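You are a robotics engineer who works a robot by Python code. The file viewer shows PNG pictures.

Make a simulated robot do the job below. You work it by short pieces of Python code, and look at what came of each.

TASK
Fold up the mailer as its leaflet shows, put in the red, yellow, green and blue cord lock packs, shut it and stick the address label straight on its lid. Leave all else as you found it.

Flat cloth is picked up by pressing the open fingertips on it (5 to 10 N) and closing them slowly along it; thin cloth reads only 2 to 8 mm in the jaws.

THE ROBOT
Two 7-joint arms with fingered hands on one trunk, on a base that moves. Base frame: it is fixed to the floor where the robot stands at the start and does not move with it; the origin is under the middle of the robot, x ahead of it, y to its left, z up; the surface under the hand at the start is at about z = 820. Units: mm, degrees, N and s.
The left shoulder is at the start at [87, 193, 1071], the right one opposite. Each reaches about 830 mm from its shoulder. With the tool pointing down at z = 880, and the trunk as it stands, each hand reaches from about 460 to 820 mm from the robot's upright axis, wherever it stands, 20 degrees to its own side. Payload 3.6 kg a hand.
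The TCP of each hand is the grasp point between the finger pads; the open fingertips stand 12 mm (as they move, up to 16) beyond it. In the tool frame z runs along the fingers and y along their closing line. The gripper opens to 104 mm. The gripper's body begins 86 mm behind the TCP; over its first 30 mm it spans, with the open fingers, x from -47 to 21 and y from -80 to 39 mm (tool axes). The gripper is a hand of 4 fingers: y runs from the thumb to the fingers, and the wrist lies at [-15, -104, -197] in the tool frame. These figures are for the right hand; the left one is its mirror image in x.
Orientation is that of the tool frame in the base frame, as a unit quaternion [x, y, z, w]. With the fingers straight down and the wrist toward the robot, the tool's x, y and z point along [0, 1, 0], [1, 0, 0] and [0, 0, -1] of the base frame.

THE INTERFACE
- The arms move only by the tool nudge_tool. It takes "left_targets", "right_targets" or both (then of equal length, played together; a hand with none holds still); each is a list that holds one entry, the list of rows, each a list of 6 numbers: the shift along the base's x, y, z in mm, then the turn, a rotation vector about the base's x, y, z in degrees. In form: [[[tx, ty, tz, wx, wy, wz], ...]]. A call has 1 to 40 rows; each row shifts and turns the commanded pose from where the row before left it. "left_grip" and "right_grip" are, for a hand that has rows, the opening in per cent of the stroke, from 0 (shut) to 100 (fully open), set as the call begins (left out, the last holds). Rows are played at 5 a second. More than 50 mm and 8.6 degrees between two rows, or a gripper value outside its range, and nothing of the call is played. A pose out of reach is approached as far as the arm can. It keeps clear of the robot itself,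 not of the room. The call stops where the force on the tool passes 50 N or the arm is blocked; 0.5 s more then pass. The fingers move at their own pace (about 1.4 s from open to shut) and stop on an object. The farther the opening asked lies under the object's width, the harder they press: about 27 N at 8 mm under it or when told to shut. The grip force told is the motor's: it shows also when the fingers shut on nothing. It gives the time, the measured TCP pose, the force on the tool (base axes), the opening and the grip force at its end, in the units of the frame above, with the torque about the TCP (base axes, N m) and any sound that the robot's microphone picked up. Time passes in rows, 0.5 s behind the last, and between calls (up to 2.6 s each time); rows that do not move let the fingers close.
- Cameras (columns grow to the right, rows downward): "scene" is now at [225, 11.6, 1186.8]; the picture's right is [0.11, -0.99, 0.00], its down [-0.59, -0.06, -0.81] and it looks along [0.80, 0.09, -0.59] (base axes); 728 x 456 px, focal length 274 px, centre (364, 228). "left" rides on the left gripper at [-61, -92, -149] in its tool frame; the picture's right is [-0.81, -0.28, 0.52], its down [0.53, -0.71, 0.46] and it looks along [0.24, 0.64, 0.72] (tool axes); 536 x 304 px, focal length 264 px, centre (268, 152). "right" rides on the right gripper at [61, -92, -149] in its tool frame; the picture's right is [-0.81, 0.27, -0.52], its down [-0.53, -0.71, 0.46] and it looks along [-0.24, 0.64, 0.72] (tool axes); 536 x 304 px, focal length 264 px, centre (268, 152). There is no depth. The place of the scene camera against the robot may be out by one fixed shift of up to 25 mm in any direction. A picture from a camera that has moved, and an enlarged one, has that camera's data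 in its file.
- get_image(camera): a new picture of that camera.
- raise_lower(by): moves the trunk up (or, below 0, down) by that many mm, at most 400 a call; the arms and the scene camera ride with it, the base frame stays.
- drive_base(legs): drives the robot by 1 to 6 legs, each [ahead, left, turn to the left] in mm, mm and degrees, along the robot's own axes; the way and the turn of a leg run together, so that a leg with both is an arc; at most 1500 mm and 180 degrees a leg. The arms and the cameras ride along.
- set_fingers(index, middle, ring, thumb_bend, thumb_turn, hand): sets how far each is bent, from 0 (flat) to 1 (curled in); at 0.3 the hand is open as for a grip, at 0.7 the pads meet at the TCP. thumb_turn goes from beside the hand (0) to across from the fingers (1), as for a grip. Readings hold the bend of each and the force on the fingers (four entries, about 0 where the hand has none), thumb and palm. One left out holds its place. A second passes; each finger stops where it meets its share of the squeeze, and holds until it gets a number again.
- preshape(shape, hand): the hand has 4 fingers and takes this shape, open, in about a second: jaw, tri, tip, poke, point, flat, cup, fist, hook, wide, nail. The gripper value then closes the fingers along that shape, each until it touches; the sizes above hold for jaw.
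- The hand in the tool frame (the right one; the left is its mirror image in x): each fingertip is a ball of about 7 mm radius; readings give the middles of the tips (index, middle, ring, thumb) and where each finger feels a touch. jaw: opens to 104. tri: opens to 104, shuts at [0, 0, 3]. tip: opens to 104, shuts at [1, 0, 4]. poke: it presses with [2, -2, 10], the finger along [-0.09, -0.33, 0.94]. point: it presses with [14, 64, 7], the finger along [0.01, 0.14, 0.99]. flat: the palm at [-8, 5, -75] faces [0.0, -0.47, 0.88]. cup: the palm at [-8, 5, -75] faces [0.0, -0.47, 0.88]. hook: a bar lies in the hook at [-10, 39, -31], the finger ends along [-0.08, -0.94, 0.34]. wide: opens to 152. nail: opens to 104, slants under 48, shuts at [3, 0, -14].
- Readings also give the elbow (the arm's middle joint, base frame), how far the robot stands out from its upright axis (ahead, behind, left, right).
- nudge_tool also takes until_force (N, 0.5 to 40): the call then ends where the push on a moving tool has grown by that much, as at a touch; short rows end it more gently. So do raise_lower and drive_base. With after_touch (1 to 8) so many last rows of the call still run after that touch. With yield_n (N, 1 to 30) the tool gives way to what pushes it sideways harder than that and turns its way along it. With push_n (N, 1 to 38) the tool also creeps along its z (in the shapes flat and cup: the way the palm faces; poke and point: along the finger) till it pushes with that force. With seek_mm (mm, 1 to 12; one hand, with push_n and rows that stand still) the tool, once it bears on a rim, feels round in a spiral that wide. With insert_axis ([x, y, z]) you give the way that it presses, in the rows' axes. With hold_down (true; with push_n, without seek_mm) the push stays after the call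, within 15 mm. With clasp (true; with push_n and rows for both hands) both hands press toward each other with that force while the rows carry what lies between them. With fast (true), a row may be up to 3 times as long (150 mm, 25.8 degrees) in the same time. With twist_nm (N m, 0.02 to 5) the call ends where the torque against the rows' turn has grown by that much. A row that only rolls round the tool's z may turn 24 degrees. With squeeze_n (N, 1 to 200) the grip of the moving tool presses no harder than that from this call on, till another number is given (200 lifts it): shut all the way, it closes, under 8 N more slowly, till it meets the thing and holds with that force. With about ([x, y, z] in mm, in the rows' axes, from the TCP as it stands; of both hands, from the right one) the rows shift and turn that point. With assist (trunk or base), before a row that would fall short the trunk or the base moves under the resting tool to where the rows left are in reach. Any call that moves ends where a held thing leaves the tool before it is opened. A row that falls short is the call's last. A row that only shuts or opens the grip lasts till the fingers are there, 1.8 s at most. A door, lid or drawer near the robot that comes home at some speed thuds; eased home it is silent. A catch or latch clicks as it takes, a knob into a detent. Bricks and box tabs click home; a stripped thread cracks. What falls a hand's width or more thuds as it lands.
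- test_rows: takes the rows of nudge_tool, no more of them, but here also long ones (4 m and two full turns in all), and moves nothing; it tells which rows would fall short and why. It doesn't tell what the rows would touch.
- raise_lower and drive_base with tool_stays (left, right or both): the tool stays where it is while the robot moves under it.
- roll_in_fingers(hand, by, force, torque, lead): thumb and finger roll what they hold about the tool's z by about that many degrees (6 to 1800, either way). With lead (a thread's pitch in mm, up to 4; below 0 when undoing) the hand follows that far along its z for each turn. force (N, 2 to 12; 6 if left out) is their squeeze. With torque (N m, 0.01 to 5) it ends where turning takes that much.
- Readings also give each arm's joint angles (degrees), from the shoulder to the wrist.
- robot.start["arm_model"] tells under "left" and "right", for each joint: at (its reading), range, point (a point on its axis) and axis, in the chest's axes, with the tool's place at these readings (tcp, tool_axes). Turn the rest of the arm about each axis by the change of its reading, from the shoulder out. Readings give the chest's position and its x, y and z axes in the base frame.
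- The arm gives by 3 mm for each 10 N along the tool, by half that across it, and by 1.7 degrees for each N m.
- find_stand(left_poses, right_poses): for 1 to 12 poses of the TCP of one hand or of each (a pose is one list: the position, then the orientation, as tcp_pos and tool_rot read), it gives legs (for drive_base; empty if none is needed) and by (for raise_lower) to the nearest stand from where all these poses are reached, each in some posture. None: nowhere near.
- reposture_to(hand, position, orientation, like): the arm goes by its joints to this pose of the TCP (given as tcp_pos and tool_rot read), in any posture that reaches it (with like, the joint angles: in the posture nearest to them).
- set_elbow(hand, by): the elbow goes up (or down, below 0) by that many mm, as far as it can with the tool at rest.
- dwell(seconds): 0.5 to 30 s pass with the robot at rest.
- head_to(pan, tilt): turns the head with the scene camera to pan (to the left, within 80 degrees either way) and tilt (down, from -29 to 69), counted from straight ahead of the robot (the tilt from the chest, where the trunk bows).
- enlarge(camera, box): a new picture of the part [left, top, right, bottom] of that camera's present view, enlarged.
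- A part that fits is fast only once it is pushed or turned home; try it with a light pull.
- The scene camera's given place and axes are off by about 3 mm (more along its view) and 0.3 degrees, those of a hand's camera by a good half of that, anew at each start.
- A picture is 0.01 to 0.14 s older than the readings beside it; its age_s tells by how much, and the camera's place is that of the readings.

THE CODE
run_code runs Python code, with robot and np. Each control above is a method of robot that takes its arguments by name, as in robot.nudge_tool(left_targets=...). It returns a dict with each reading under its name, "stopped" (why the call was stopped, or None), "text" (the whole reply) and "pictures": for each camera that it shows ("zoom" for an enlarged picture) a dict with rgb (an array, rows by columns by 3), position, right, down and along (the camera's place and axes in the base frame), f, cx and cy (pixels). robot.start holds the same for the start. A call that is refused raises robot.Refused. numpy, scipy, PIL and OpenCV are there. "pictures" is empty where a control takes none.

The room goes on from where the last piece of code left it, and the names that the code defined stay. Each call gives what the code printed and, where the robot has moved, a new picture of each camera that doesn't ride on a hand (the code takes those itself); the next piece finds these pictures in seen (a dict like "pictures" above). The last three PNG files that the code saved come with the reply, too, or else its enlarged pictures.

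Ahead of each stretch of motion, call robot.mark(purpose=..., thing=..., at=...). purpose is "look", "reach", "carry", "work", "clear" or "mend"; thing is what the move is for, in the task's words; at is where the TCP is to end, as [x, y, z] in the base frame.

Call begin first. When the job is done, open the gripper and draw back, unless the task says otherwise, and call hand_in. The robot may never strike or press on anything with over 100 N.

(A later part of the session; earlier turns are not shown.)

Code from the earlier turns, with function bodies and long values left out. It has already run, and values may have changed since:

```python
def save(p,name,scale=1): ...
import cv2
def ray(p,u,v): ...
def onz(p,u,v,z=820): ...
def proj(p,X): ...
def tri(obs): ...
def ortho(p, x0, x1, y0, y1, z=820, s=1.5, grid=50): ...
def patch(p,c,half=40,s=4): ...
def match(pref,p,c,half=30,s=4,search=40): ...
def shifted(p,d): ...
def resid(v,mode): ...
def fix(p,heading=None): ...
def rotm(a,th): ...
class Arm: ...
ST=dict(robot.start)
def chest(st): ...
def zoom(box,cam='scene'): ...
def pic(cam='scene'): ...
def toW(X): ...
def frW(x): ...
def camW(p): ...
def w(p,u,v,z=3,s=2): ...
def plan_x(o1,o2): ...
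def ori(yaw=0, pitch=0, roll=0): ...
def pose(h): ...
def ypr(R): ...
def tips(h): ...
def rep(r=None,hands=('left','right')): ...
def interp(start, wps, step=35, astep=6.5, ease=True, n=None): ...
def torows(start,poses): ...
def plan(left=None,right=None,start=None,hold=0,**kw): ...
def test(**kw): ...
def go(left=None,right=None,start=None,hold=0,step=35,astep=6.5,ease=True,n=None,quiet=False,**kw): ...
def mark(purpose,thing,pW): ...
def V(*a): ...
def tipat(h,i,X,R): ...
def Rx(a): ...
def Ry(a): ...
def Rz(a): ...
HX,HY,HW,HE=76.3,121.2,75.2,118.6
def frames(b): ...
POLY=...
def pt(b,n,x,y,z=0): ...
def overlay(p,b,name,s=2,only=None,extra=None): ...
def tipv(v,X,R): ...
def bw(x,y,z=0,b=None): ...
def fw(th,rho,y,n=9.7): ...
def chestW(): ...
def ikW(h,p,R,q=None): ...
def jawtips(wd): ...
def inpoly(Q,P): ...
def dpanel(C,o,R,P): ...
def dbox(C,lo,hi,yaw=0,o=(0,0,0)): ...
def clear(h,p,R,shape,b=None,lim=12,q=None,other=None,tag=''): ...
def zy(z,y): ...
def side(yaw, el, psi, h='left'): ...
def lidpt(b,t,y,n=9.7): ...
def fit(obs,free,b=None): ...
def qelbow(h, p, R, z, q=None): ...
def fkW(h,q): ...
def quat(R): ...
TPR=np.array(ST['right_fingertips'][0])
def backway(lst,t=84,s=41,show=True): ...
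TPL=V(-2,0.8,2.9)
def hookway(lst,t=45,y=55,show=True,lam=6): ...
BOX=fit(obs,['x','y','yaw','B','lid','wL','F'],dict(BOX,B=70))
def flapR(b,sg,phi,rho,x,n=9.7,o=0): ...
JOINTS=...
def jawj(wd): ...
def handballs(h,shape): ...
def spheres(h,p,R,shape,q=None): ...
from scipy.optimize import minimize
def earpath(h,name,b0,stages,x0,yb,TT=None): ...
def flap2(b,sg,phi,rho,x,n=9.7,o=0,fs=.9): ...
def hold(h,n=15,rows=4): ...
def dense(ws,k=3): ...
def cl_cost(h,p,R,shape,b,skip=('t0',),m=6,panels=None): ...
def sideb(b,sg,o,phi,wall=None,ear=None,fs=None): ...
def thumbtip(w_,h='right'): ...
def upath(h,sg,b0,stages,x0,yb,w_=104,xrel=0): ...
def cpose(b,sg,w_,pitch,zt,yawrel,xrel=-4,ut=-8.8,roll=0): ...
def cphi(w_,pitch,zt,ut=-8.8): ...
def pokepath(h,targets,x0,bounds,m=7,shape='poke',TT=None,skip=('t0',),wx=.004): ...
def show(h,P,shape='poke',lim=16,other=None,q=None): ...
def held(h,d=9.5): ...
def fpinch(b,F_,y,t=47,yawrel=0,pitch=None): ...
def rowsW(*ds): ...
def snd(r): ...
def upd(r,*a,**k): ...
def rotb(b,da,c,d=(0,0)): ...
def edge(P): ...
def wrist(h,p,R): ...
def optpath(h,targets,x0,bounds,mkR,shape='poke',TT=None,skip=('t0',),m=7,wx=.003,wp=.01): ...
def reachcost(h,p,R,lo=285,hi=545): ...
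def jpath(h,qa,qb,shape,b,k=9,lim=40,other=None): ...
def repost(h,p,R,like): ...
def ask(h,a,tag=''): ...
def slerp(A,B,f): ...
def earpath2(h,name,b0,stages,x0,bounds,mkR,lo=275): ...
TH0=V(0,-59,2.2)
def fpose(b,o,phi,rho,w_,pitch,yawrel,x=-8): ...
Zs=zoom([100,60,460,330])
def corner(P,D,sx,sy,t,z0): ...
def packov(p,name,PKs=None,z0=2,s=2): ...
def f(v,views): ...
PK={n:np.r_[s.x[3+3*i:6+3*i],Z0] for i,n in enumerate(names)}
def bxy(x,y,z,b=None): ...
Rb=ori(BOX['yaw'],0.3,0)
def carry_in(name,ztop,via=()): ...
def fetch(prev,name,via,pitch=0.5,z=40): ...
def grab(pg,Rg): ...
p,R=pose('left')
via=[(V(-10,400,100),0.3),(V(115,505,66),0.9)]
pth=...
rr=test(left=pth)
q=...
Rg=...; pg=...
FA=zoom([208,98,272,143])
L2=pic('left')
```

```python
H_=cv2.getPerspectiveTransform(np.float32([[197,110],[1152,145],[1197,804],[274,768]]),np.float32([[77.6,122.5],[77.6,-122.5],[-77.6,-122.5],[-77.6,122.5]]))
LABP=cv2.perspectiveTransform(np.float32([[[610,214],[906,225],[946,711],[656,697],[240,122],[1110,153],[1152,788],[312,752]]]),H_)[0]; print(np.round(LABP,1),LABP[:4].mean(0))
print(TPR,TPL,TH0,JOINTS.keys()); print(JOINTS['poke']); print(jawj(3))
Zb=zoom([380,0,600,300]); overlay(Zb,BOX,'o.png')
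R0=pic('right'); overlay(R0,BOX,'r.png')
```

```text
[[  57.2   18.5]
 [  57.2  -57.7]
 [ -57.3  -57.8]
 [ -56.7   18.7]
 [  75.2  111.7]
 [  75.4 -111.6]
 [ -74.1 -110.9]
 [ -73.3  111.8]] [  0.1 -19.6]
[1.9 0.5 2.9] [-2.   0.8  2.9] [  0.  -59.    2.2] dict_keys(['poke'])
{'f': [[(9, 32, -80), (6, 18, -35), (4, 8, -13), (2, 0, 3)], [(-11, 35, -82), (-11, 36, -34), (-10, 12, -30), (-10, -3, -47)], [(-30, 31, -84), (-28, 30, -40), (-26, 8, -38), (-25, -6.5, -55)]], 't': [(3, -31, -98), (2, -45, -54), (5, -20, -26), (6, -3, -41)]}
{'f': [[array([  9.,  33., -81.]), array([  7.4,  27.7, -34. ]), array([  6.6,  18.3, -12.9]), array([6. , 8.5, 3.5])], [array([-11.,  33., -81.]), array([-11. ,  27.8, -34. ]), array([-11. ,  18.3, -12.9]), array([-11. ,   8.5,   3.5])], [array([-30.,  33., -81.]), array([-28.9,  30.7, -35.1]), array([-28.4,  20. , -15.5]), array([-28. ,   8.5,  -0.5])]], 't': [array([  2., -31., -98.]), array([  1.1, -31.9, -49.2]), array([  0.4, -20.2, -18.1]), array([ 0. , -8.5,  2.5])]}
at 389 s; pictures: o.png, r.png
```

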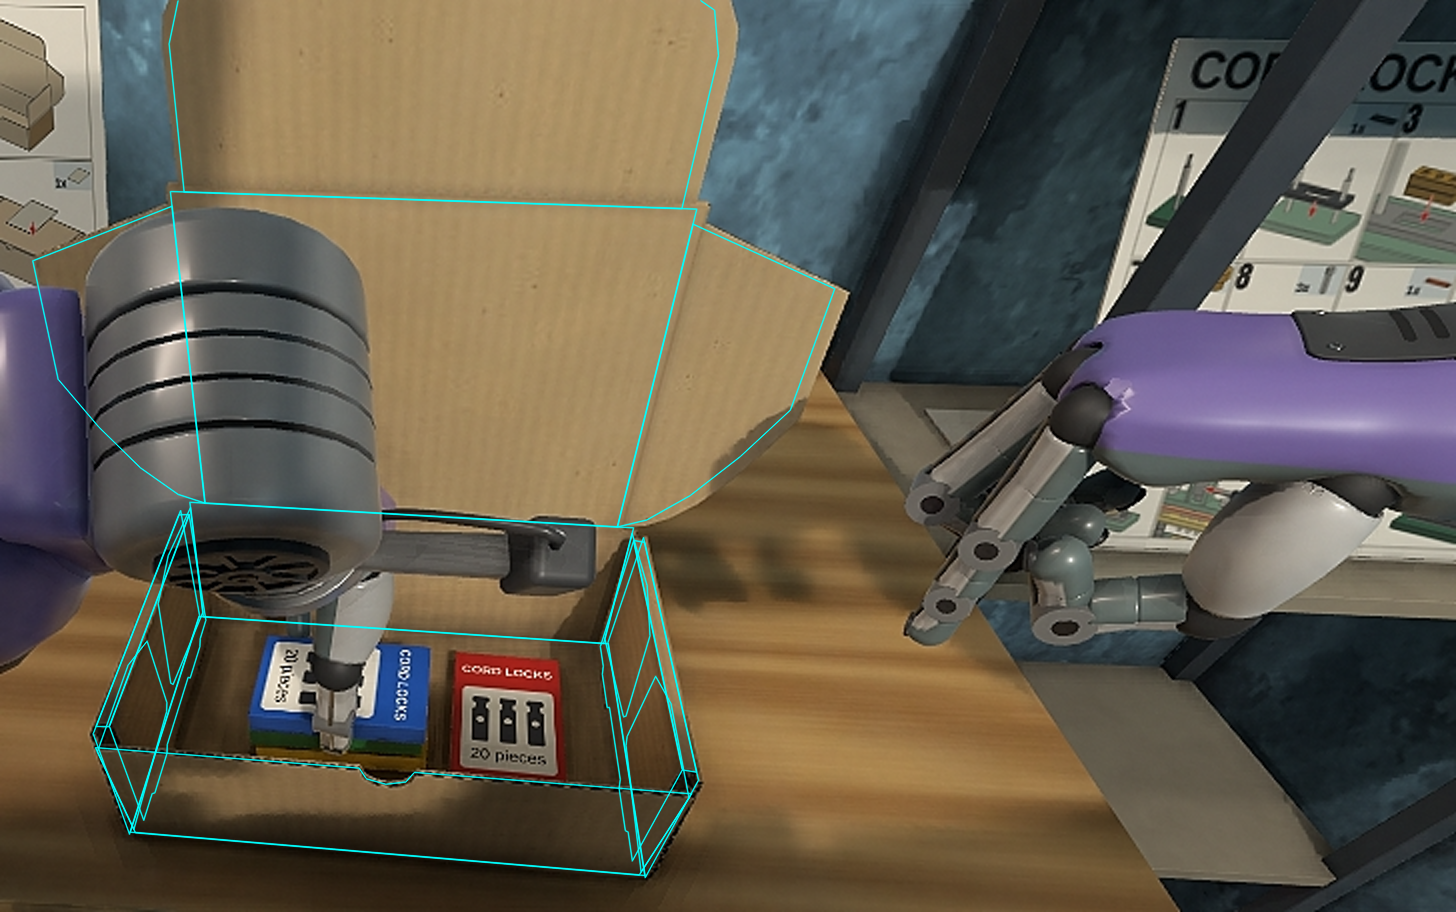

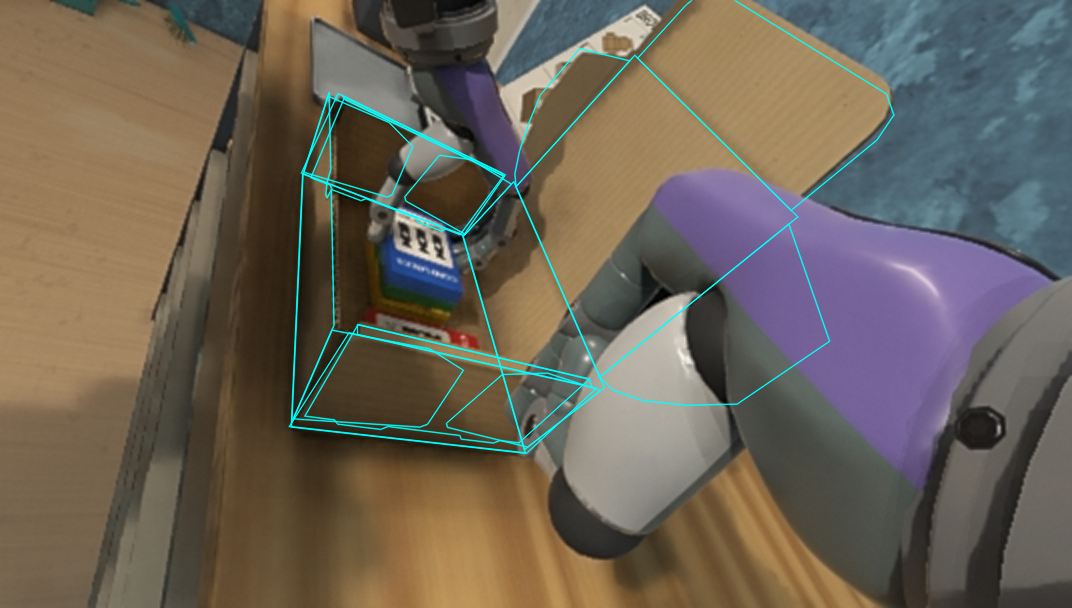

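```python
def tb(obs):
    X,res=tri([(camW(p),u/2,v/2) for p,u,v in obs]); o,Rl=frames(BOX)['lid']
    return np.round(Rz(BOX['yaw']).T@(X-V(BOX['x'],BOX['y'],0)),1),np.round(Rl.T@(X-o),1),[x.tolist() for x in res]
print('lid TR',tb([(Zs,1000,22),(Zb,710,203)]))
print('wR top',tb([(Zs,1168,118),(Zb,850,293)]))
print('wR low',tb([(Zs,1152,258),(Zb,803,414)]))
def onpanel(p,u,v,n,b=None,s=2):
    o,Rl=frames(b or BOX)[n]; c,d=ray(camW(p),u/s,v/s); t=((o-c)@Rl[:,2])/(d@Rl[:,2]); return np.round(Rl.T@(c+d*t-o),1)[:2]
for u,v in [(710,203),(167,184),(850,293),(803,414),(704,228),(630,527),(662,400),(738,40),(163,40),(693,208),(183,190)]: print((u,v),onpanel(Zb,u,v,'lid'))
Rz2=zoom([300,0,470,120],'right'); overlay(Rz2,BOX,'r.png')
```

```text
lid TR (array([  94.9, -111.6,  227.3]), array([ 151.3, -111.6,   11.6]), [[0.0, 0.1], [0.0, -0.1]])
wR top (array([  89.5, -176.7,  197.6]), array([ 121.1, -176.7,   13.2]), [[-0.0, 0.5], [0.1, -0.4]])
wR low (array([  83.1, -176.6,  144.7]), array([  67.9, -176.6,   12.8]), [[0.1, -1.7], [-0.3, 1.6]])
(710, 203) [ 149.3 -114.8]
(167, 184) [149.8 111.3]
(850, 293) [ 117.6 -182.6]
(803, 414) [  64.5 -182. ]
(704, 228) [ 140.2 -115. ]
(630, 527) [   0.4 -116.7]
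(662, 400) [  67.9 -116.1]
(738, 40) [ 201.7 -109.8]
(163, 40) [198.1 106.4]
(693, 208) [ 147.3 -108.6]
(183, 190) [147.7 104.6]
at 389 s; pictures: r.png
```

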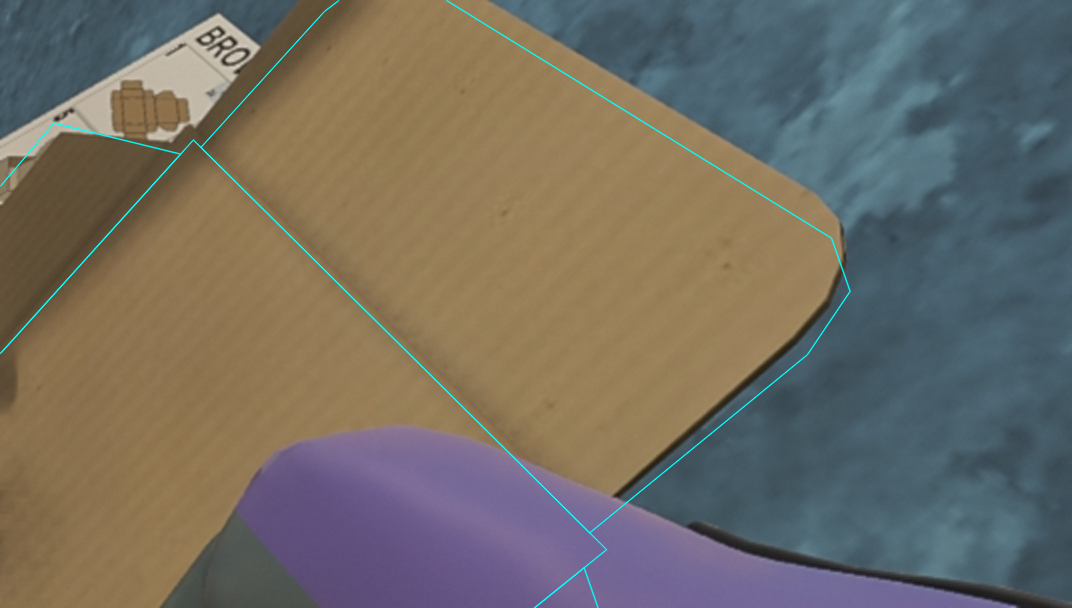

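```python
LL,LW=149.3,111.6
def frames(b):
    F={}; R0=Rz(b['yaw'])@Rx(b['roll'])@Ry(b['pitch']); o0=V(b['x'],b['y'],b['z']); F['base']=(o0,R0)
    def ch(n,par,off,R): o,Rp=F[par]; F[n]=(o+Rp@V(*off),Rp@R)
    ch('F','base',(-HX,0,0),Ry(b['F'])); ch('B','base',(HX,0,0),Ry(-b['B']))
    ch('lid','B',(HW,0,0),Ry(-b['lid'])); ch('tuck','lid',(b.get('LL',LL),0,0),Ry(-b['tuck']))
    for s,n in((1,'L'),(-1,'R')):
        ch('eF'+n,'F',(0,s*HE,0),Rx(s*b['eF'+n])); ch('eB'+n,'B',(0,s*HE,0),Rx(s*b['eB'+n]))
        ch('o'+n,'base',(0,s*HY,0),Rx(s*b['o'+n])); ch('s'+n,'o'+n,(0,s*75.8,0),Rx(s*b['s'+n])); ch('i'+n,'s'+n,(0,s*5.7,0),Rx(s*b['i'+n]))
        ch('w'+n,'lid',(0,s*LW,0),Rx(s*b['w'+n]))
    return F
POLY['lid']=[(0,-LW),(LL,-LW),(LL,LW),(0,LW)]
ob=[(Zb,647,877,'base',-HX-1.3,-HY-1.3,-1.3),(Zb,131,835,'base',-HX-1.3,HY+1.3,-1.3),(Zb,692,793,'F',-75.2,-118.6),(Zb,97,747,'F',-75.2,118.6),
(Zb,710,203,'lid',LL+1,-LW-1),(Zb,167,184,'lid',LL+1,LW+1),(Zb,850,293,'wR',119,-65.5),(Zb,803,414,'wR',66,-65.5),(Zb,33,262,'wL',119,65.5),
(Zs,983,752,'base',-HX-1.3,-HY-1.3,-1.3),(Zs,440,703,'base',-HX-1.3,HY+1.3,-1.3),(Zs,1000,22,'lid',LL+1,-LW-1),(Zs,1168,118,'wR',119,-65.5),(Zs,318,72,'wL',119,65.5),
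(Rz2,190,125,'lid',LL+1,LW+1),(Rz2,62,132,'wL',119,65.5),(R0,292,428,'base',-HX-1.3,-HY-1.3,-1.3),(R0,303,173,'base',-HX-1.3,HY+1.3,-1.3),(Rz2,846,240,'tuck',66,-97)]
b=fit(ob,['x','y','yaw','B','lid','wR','wL','F'])
overlay(Zb,b,'o.png'); overlay(R0,b,'r.png')
```

```text
{'x': -66.1, 'y': 128.1, 'yaw': -6.5, 'B': 81.4, 'lid': 4.0, 'wR': 2.7, 'wL': -1.6, 'F': 83.6} res mm [0.2, 1.9, 0.3, 0.5, 0.3, 2.6, 2.8, 3.1, 2.2, 1.6, 0.3, 2.5, 1.4, 5.1, 2.1, 1.3, 1.7, 1.4, 3.0]
at 389 s; pictures: o.png, r.png
```

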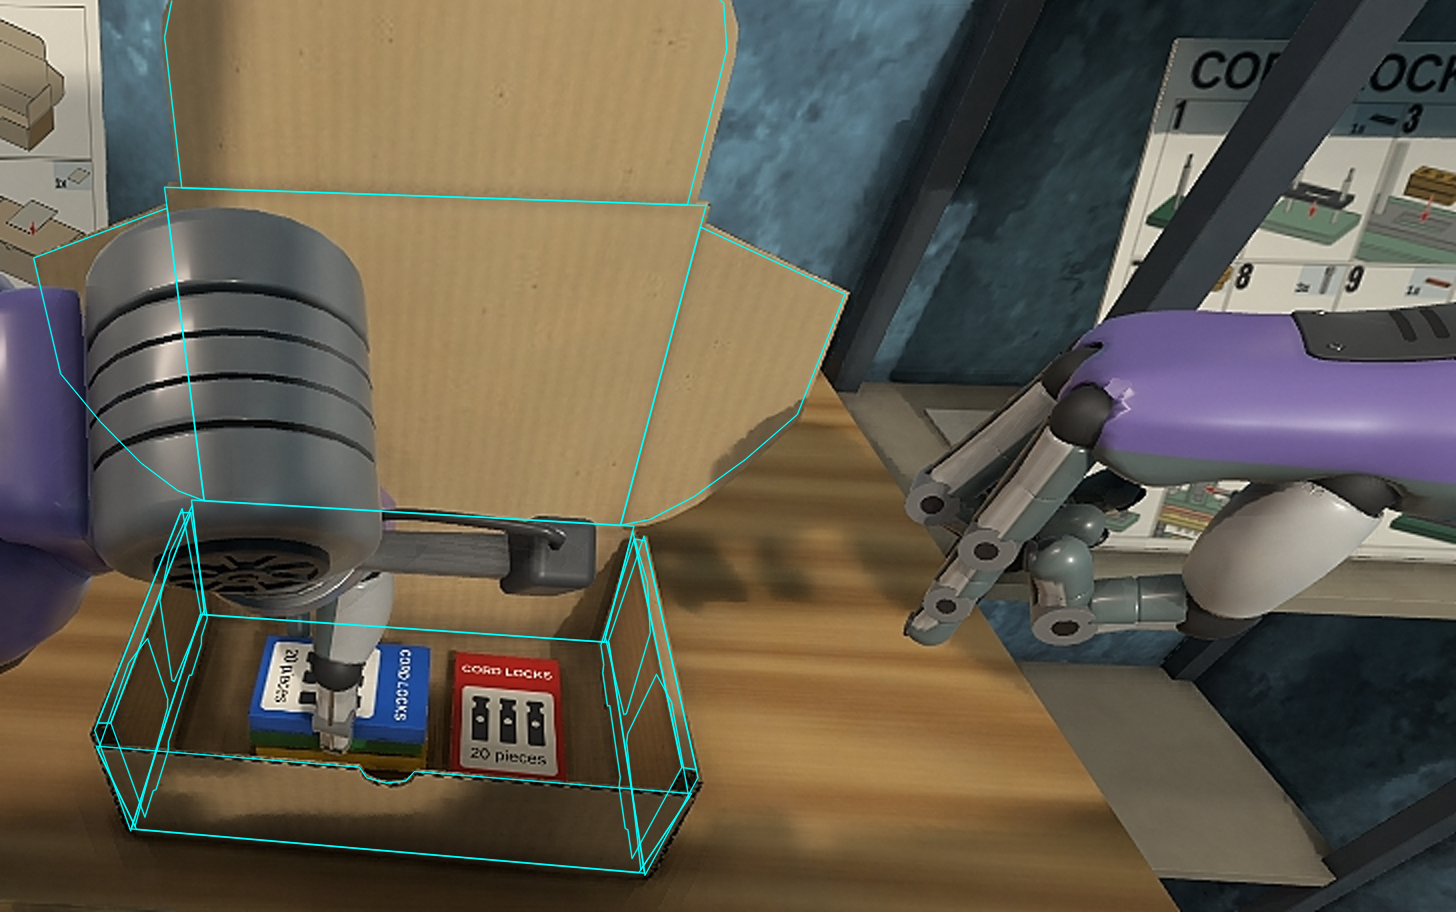

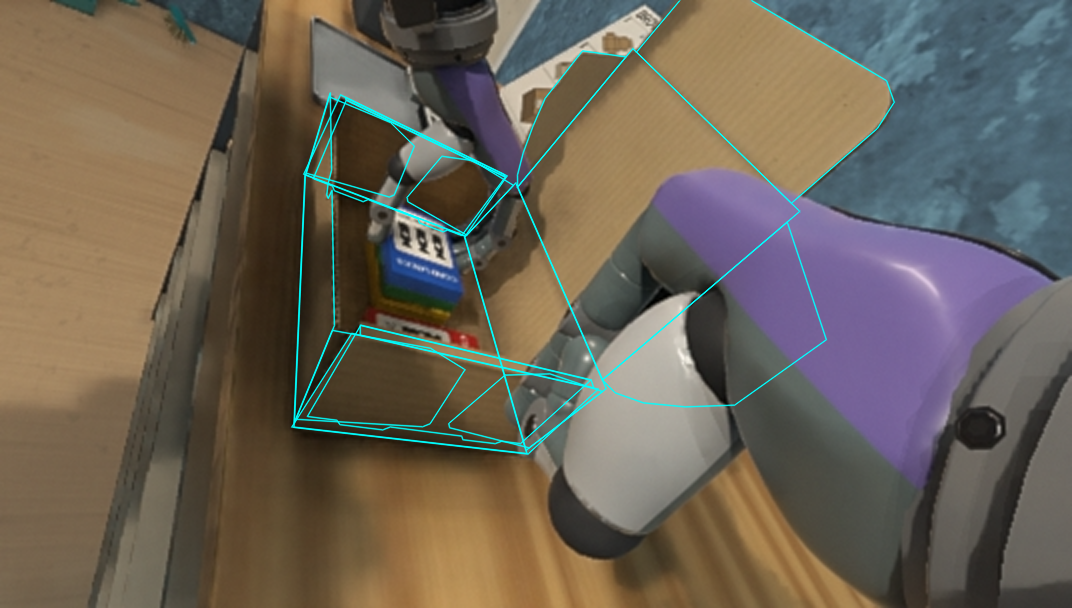

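```python
LW=110.6; POLY['lid']=[(0,-LW),(LL,-LW),(LL,LW),(0,LW)]
BOX.update(b); BOX.update(wR=2,wL=1)
def wingst(name,b0,stages):
    sg=1 if name=='wL' else -1; out=[]
    for wa,B,lid,hh,s,gap in stages:
        b=dict(b0); b.update({name:wa,'B':B,'lid':lid}); out.append((pt(b,name,hh,sg*s,-8.8-gap),b))
    return out
ST_W=[(2,81.4,4,52,46,7),(8,90,8,52,46,0),(25,90,12,52,45,0),(50,90,9,51,43,0),(75,87,6,50,41,0),(100,84,3,49,39,0),(125,81.4,0,48,38,0),(150,81.4,-3,48,38,0),(158,81.4,-4,48,38,0)]
def wingpath(h,name,b0,stages,yaws,pitch=30,m=8):
    TT=TPR if h=='right' else TPL; out=[]; x=None
    for (X,b),yw in zip(wingst(name,b0,stages),yaws):
        x0=V(yw,pitch,0); xp=x0 if x is None else x+V(yw-ywp,0,0); ywp=yw
        mk=lambda v: tipv(TT,X,ori(*v))
        def f(v):
            p,R=mk(v); return cl_cost(h,p,R,'poke',b,skip=('t0',),m=m)+reachcost(h,p,R)+.01*((v-xp)**2).sum()+.003*((v-x0)**2).sum()
        x=minimize(f,xp,method='L-BFGS-B',bounds=[(-120,120),(0,75),(-40,40)],options=dict(eps=.3,maxfun=400)).x
        out.append((mk(x),b,x.copy(),X))
    return out
PW=wingpath('right','wR',BOX,ST_W,[85,82,78,70,62,54,46,40,38])
othL=spheres('left',*pose('left'),50)[:2]
show('right',PW,lim=25,other=othL)
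```

```text
[75. 41. 20.][ 21. -40. 126.] r p [23, -43, 128] q [103, 54, -61, 66, 150, -73, -61]  t0/wR:6 f0/wR:7 th/wR:8 t3/wR:10 palm/wR:21 f1/wR:23 t1/wR:24
[77. 36. 30.][-13. -36. 128.] r p [-11, -39, 129] q [104, 55, -64, 68, 150, -78, -51]  t0/wR:-1 f0/wR:7 th/wR:8 t3/wR:13
[75. 36. 27.][-29. -32. 125.] r p [-27, -35, 126] q [102, 61, -63, 79, 150, -70, -52]  t0/wR:-1 f0/wR:8 th/wR:12 t3/wR:18
[67. 39. 29.][-41. -21. 123.] r p [-40, -24, 123] q [95, 68, -62, 92, 154, -55, -50]  t0/wR:-1 f0/wR:7 th/wR:18 t3/wR:23
[59. 46. 30.][-41.  -5. 124.] r p [-40, -9, 125] q [85, 74, -57, 104, 162, -35, -55]  t0/wR:-1 f0/wR:7 f1/wR:23 th/wR:23
[50. 51. 27.][-32.  11. 127.] r p [-32, 7, 128] q [68, 74, -43, 115, 162, -17, -60]  t0/wR:-1 f0/wR:7 f1/wR:18 f1/lid:23
[41. 51. 22.][-18.  26. 129.] r p [-19, 23, 129] q [75, 74, -51, 122, 157, 1, -61]  t0/wR:-1 f0/wR:8 f1/wR:12 f1/lid:18 f2/wR:22 f2/lid:24
[33. 51. 17.][ -5.  38. 128.] r p [-6, 35, 129] q [91, 73, -69, 127, 160, 20, -67]  t0/wR:-1 f1/wR:8 f0/wR:8 f2/wR:13 f1/lid:15 f2/lid:16 t0/lid:20
[29. 52. 14.][  1.  41. 127.] r p [-1, 38, 128] q [93, 71, -72, 129, 161, 26, -72]  t0/wR:-1 f1/wR:8 f0/wR:8 f2/wR:11 f2/lid:14 f1/lid:15 t0/lid:16 f0/lid:23
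at 389 s; pictures: none, as the robot has not moved
```

```python
print([j['range'] for j in robot.start['arm_model']['right']['joints']] if 'joints' in robot.start['arm_model']['right'] else robot.start['arm_model']['right'].keys())
(p0,R0_),_,_,_=PW[0]
app=[(V(-60,-95,135),slerp(pose('right')[1],R0_,.5)),(p0+V(-2,-42,4),R0_),(p0+V(2,-15,1),R0_),(p0,R0_)]
test(right=app)
q=None
for a in interp(pose('right'),app,step=25,ease=False): q=clear('right',*a,'poke',BOX,lim=25,q=q,other=othL)
rr=robot.test_rows(**plan(right=app+[x[0] for x in PW[1:]],step=30,astep=6)); print(rr['text'])
```

```text
dict_keys(['at', 'range', 'point', 'axis', 'slides', 'tcp', 'tool_axes'])
every row is in reach
right fingertips at the last pose, as now bent (base frame): [[437.0, -633.0, 946.0], [442.0, -674.0, 975.0], [454.0, -689.0, 974.0], [430.0, -664.0, 977.0]]
 r p [-110, -70, 135] q [102, 88, -61, 117, 132, -50, -44]  
 r p [-90, -80, 135] q [102, 85, -62, 108, 138, -54, -50]  
 r p [-70, -90, 135] q [101, 80, -62, 99, 143, -59, -55]  
 r p [-48, -94, 135] q [101, 75, -61, 90, 146, -64, -58]  
 r p [-26, -91, 134] q [102, 69, -61, 82, 148, -68, -60]  f1/wR:23
 r p [-4, -88, 133] q [103, 62, -61, 71, 150, -73, -61]  f1/wR:24 t0/wR:25
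 r p [19, -85, 132] q [104, 55, -61, 60, 151, -80, -63]  t0/wR:22 f0/wR:25
 r p [24, -65, 129] q [104, 54, -61, 61, 151, -77, -63]  t0/wR:12 f0/wR:13
 r p [23, -43, 128] q [103, 54, -62, 66, 151, -73, -61]  t0/wR:6 f0/wR:7 th/wR:8 t3/wR:10 palm/wR:21 f1/wR:24 t1/wR:24
every row is in reach
right fingertips at the last pose, as now bent (base frame): [[429.0, -549.0, 946.0], [396.0, -580.0, 971.0], [394.0, -598.0, 970.0], [396.0, -564.0, 972.0]]
at 389 s; pictures: scene
```

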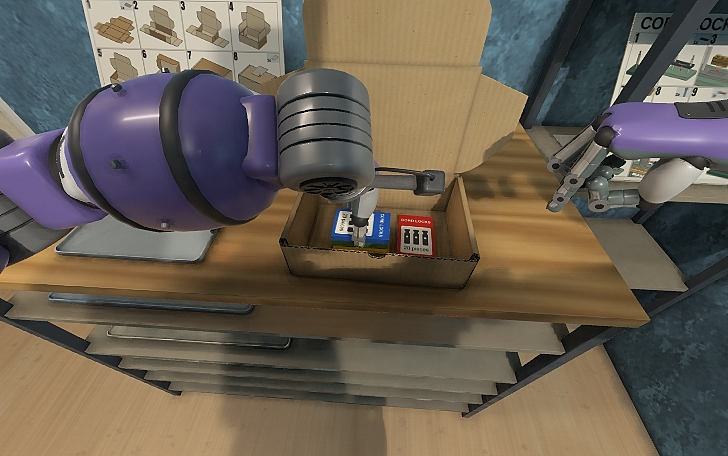

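```python
mark('work','mailer',pose('left')[0])
r=upd(robot.nudge_tool(left_targets=[[[0.]*6]],left_grip=0,squeeze_n=200))
r=hold('left',18)
mark('reach','lid wing of the mailer',p0)
r=go(right=app,step=32)
Zb=zoom([380,40,620,260]); overlay(Zb,BOX,'o.png',only=['wR','lid','B'])
R0=pic('right'); overlay(R0,BOX,'r.png',only=['wR','lid','B'])
rep(None,['left'])
```

```text
t 390.9 stopped: None {'left_mean force': [-0.63, 1.07, 13.49], 'left_still pressing with': 18, 'left_touch': [[-5.9, 24.8, 4.2], [10.5, 25.0, 4.5], [27.7, 25.0, 0.7], [0.3, -30.2, 3.0]], 'right_mean force': [0.05, -0.07, -0.1], "left joints allow a turn about the tool's z of": [230.0, -100.0]}
  left p [-63.9 154.6  38.3] ypr [-6.3  0.8 -0.1] F [-1.2  0.6 17.7] w 43.1 ff [14.8, 8.5, 3.6, 0.0, 28.1, 0.1] q [112, 26, -80, 120, 45, -96, 82]
     tips [[-35.7, 145.3, 35.2], [-34.1, 161.7, 34.2], [-31.7, 178.6, 38.4], [-98.7, 158.4, 34.9]]
t 393.0 stopped: None {'left_still pressing with': 18, 'left_touch': [[-6.1, 24.8, 3.5], [10.2, 25.4, 4.0], [28.2, 25.7, 0.3], [-0.1, -29.7, 3.5]], "right joints allow a turn about the tool's z of": [190.0, -40.0]}
  right p [ 24.1 -40.4 126. ] ypr [74.5 40.6 19.7] F [ 0.  -0.7  0.8] w 0.0 ff [0.0, 0.0, 0.1, 0.1, 0.1, 0.1] q [98, 51, -53, 65, 144, -74, -58]
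     tips [[22.2, -38.9, 124.2], [34.0, -78.6, 154.3], [48.2, -90.0, 154.1], [20.9, -69.8, 156.0]]
  left p [-63.6 154.4  38.2] ypr [-6.3  0.8 -0.1] F [-0.4  1.5 18.2] w 43.1 ff [14.8, 8.5, 3.6, 0.1, 28.0, 0.1] q [112, 26, -80, 120, 45, -96, 82]
     tips [[-35.5, 145.1, 35.1], [-33.8, 161.5, 34.1], [-31.4, 178.5, 38.3], [-98.5, 158.3, 34.8]]
at 393 s; pictures: scene, o.png, r.png
```

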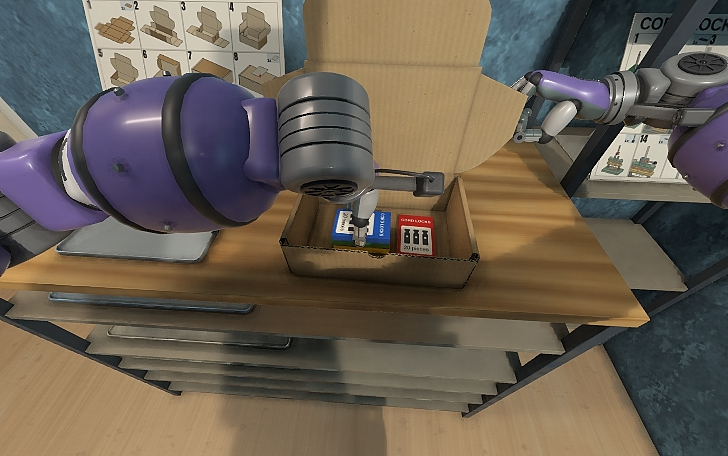

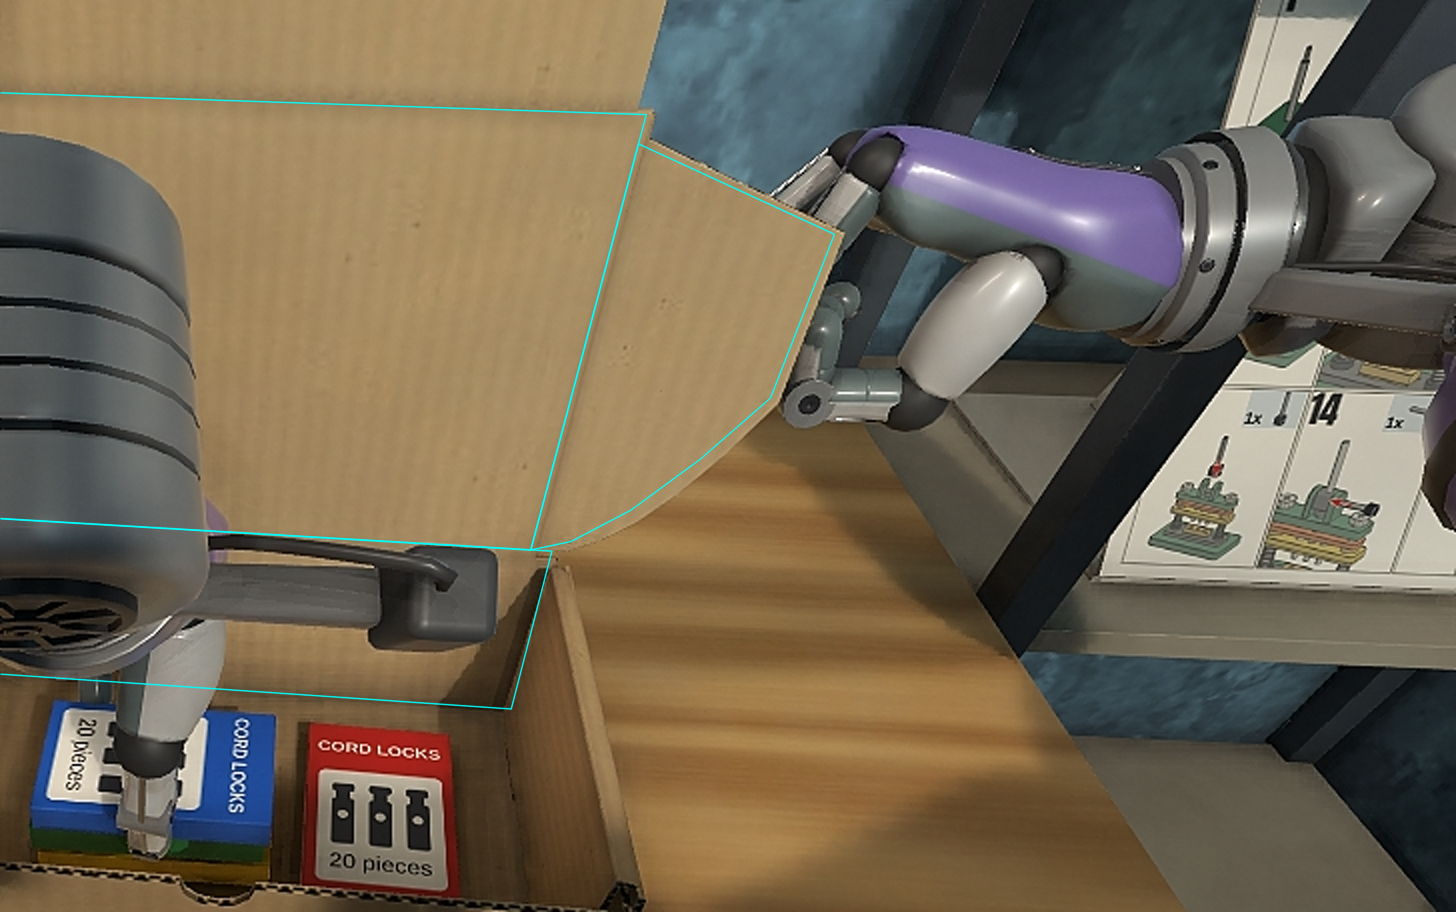

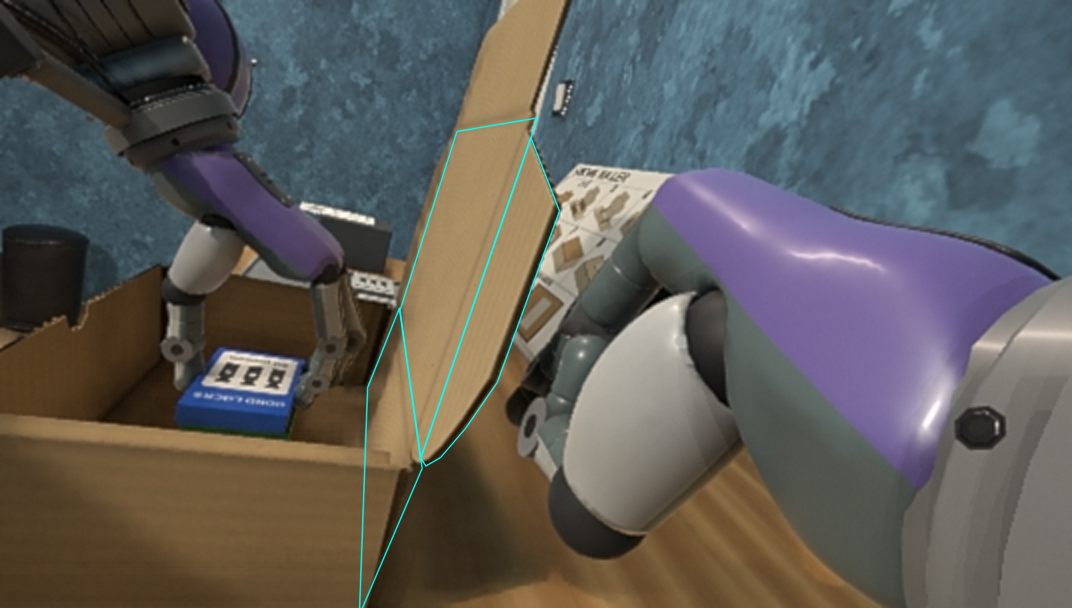

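```python
mark('work','lid wing of the mailer',PW[-1][0][0])
r=go(right=[x[0] for x in PW[1:4]],step=8,astep=3,ease=False,until_force=9)
Zb=zoom([380,40,620,260]); overlay(Zb,PW[3][1],'o.png',only=['wR','lid','B','F','oR'])
R0=pic('right'); overlay(R0,PW[3][1],'r.png',only=['wR','lid','B','oR'])
rep(None,['left'])
```

```text
t 396.2 stopped: None {'left_still pressing with': 18, 'left_touch': [[-5.6, 24.8, 3.4], [9.6, 25.5, 4.2], [28.4, 24.6, 0.2], [0.5, -29.8, 3.4]], 'right_touch': [[4.8, 1.9, 10.7], None, None, None], "right joints allow a turn about the tool's z of": [220.0, -80.0]}
  right p [-39.7 -25.7 125.7] ypr [67.1 39.4 29. ] F [ 1.4 -2.7  1. ] w 0.0 ff [3.2, 0.0, 0.0, 0.1, 0.0, 0.0] q [89, 67, -53, 92, 150, -57, -47]
     tips [[-41.6, -23.9, 124.2], [-30.2, -66.0, 151.1], [-17.7, -79.0, 148.2], [-41.7, -55.8, 155.0]]
  left p [-63.7 154.1  38.1] ypr [-6.4  0.8 -0.1] F [-0.4  0.8 17.6] w 43.1 ff [14.8, 8.3, 3.7, 0.0, 28.3, 0.0] q [112, 26, -80, 120, 45, -96, 82]
     tips [[-35.5, 144.7, 35.0], [-33.9, 161.2, 34.0], [-31.4, 178.1, 38.2], [-98.5, 158.0, 34.7]]
at 396 s; pictures: scene, o.png, r.png
```

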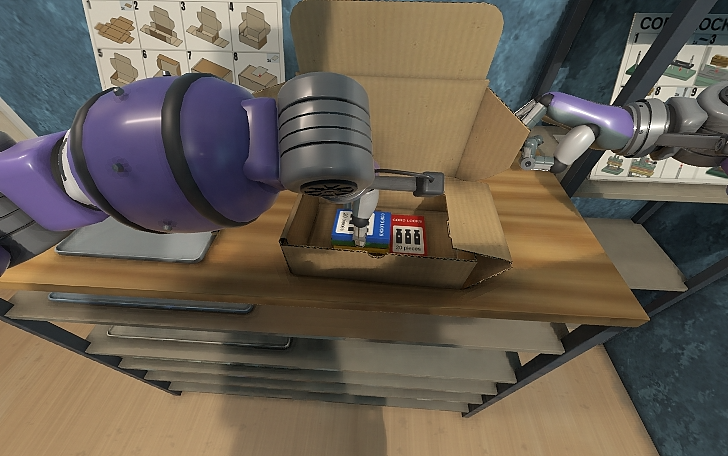

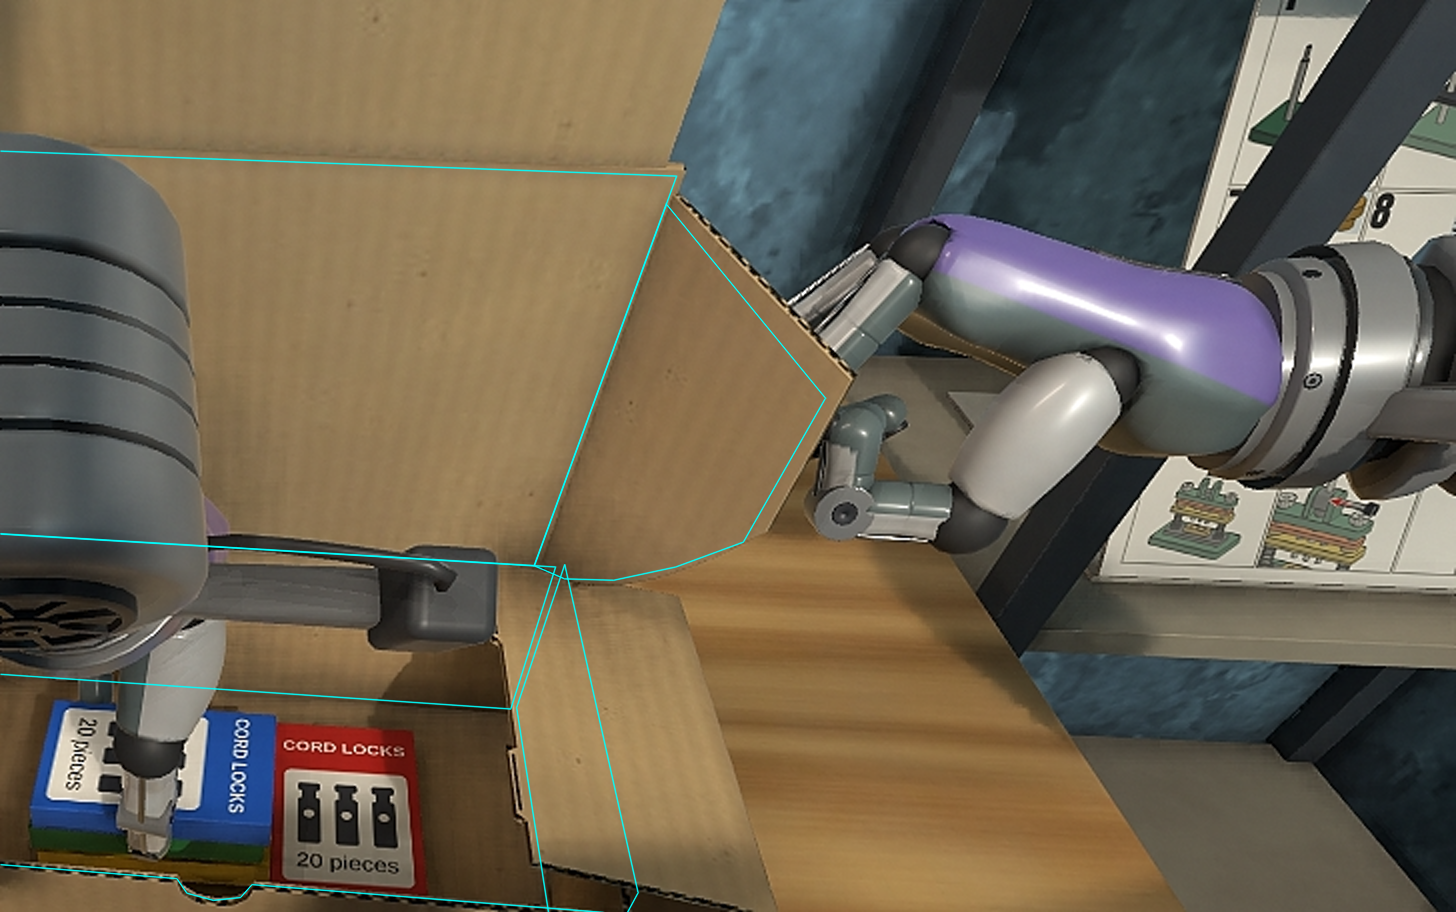

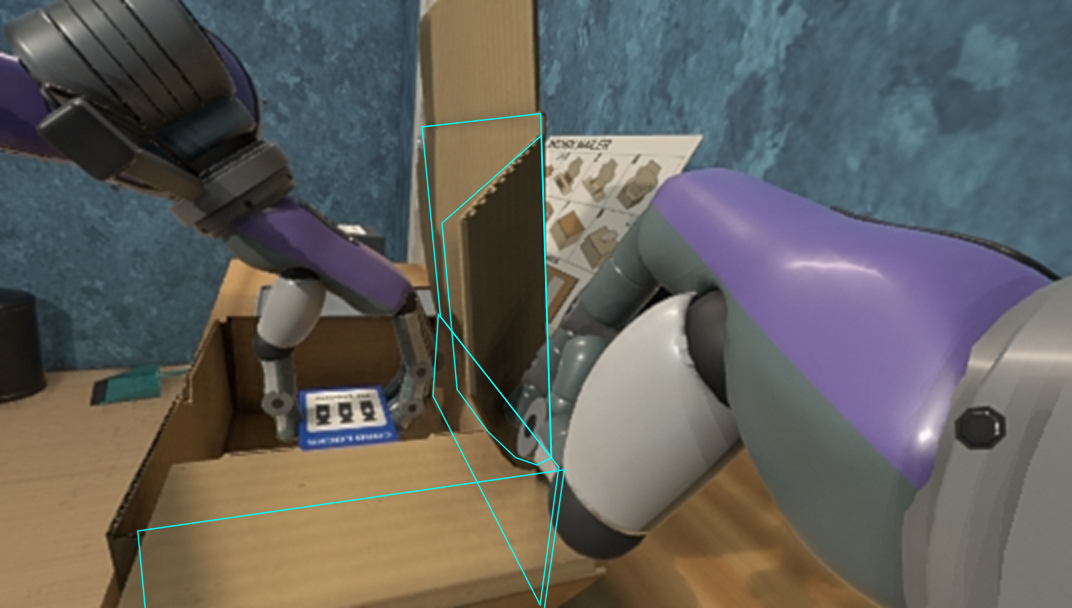

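```python
print(r['text'])
Za=zoom([410,150,530,290]); save(Za,'a.png',2)
L0=pic('left'); save(L0,'l.png',2)
Zl_=zoom([270,170,370,285]); save(Zl_,'b.png',2)
```

```text
time_s: 396.2
left_tcp_pos: [383.8, -427.1, 858.1]
left_tool_rot: [0.795, 0.606, 0.003, 0.006]
left_contact_force: [-0.3, 0.9, 17.6]
left_still pressing with: 18
left_ft_torque: [0.08, 0.1, -0.05]
left_gripper_width: 43.1
left_finger_force: 27.2
left_shape: jaw
left_bend: [0.53, 0.53, 0.53, 0.55, 1.0]
left_finger forces: [14.8, 8.3, 3.7, 0.0, 28.3, 0.0]
left_fingertips: [[-6.2, 29.0, 3.5], [10.3, 28.8, 4.5], [27.4, 29.4, 0.2], [0.0, -35.1, 2.9]]
left_touch: [[-5.6, 24.8, 3.4], [9.6, 25.5, 4.2], [28.4, 24.6, 0.2], [0.5, -29.8, 3.4]]
left_joint angles: [111.8, 26.1, -79.5, 120.2, 44.7, -95.7, 81.6]
left_elbow: [317.4, -101.1, 1007.3]
right_tcp_pos: [379.4, -608.5, 945.7]
right_tool_rot: [0.332, 0.853, 0.379, -0.137]
right_contact_force: [1.0, -2.9, 1.0]
right_ft_torque: [-0.01, 0.01, -0.02]
right_gripper_width: 0.0
right_finger_force: 0.0
right_shape: poke
right_bend: [0.72, 0.93, 0.95, 1.0, 1.0]
right_finger forces: [3.2, 0.0, 0.0, 0.1, 0.0, 0.0]
right_fingertips: [[1.5, -0.9, 2.5], [-9.0, -4.2, -47.5], [-24.9, -6.2, -56.3], [5.6, -2.7, -41.6]]
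right_touch: [[4.8, 1.9, 10.7], -, -, -]
right_joint angles: [89.1, 66.8, -52.7, 91.5, 149.7, -56.9, -46.9]
right_elbow: [28.3, -833.3, 998.3]
right joints allow a turn about the tool's z of: [220.0, -80.0]
trunk travel left (down, up): [-296.0, 240.0]
robot x, y, heading: [-105.0, -334.9, -10.1]
stands out: [586.0, 286.0, 366.0, 539.0]
chest position: [-34.8, -347.3, 1077.9]
chest axes: [[0.813, -0.1405, -0.565], [0.1704, 0.9854, 0.0002], [0.5568, -0.0964, 0.8251]]
head pan, tilt: [0.0, 48.0]
at 396 s; pictures: a.png, l.png, b.png
```

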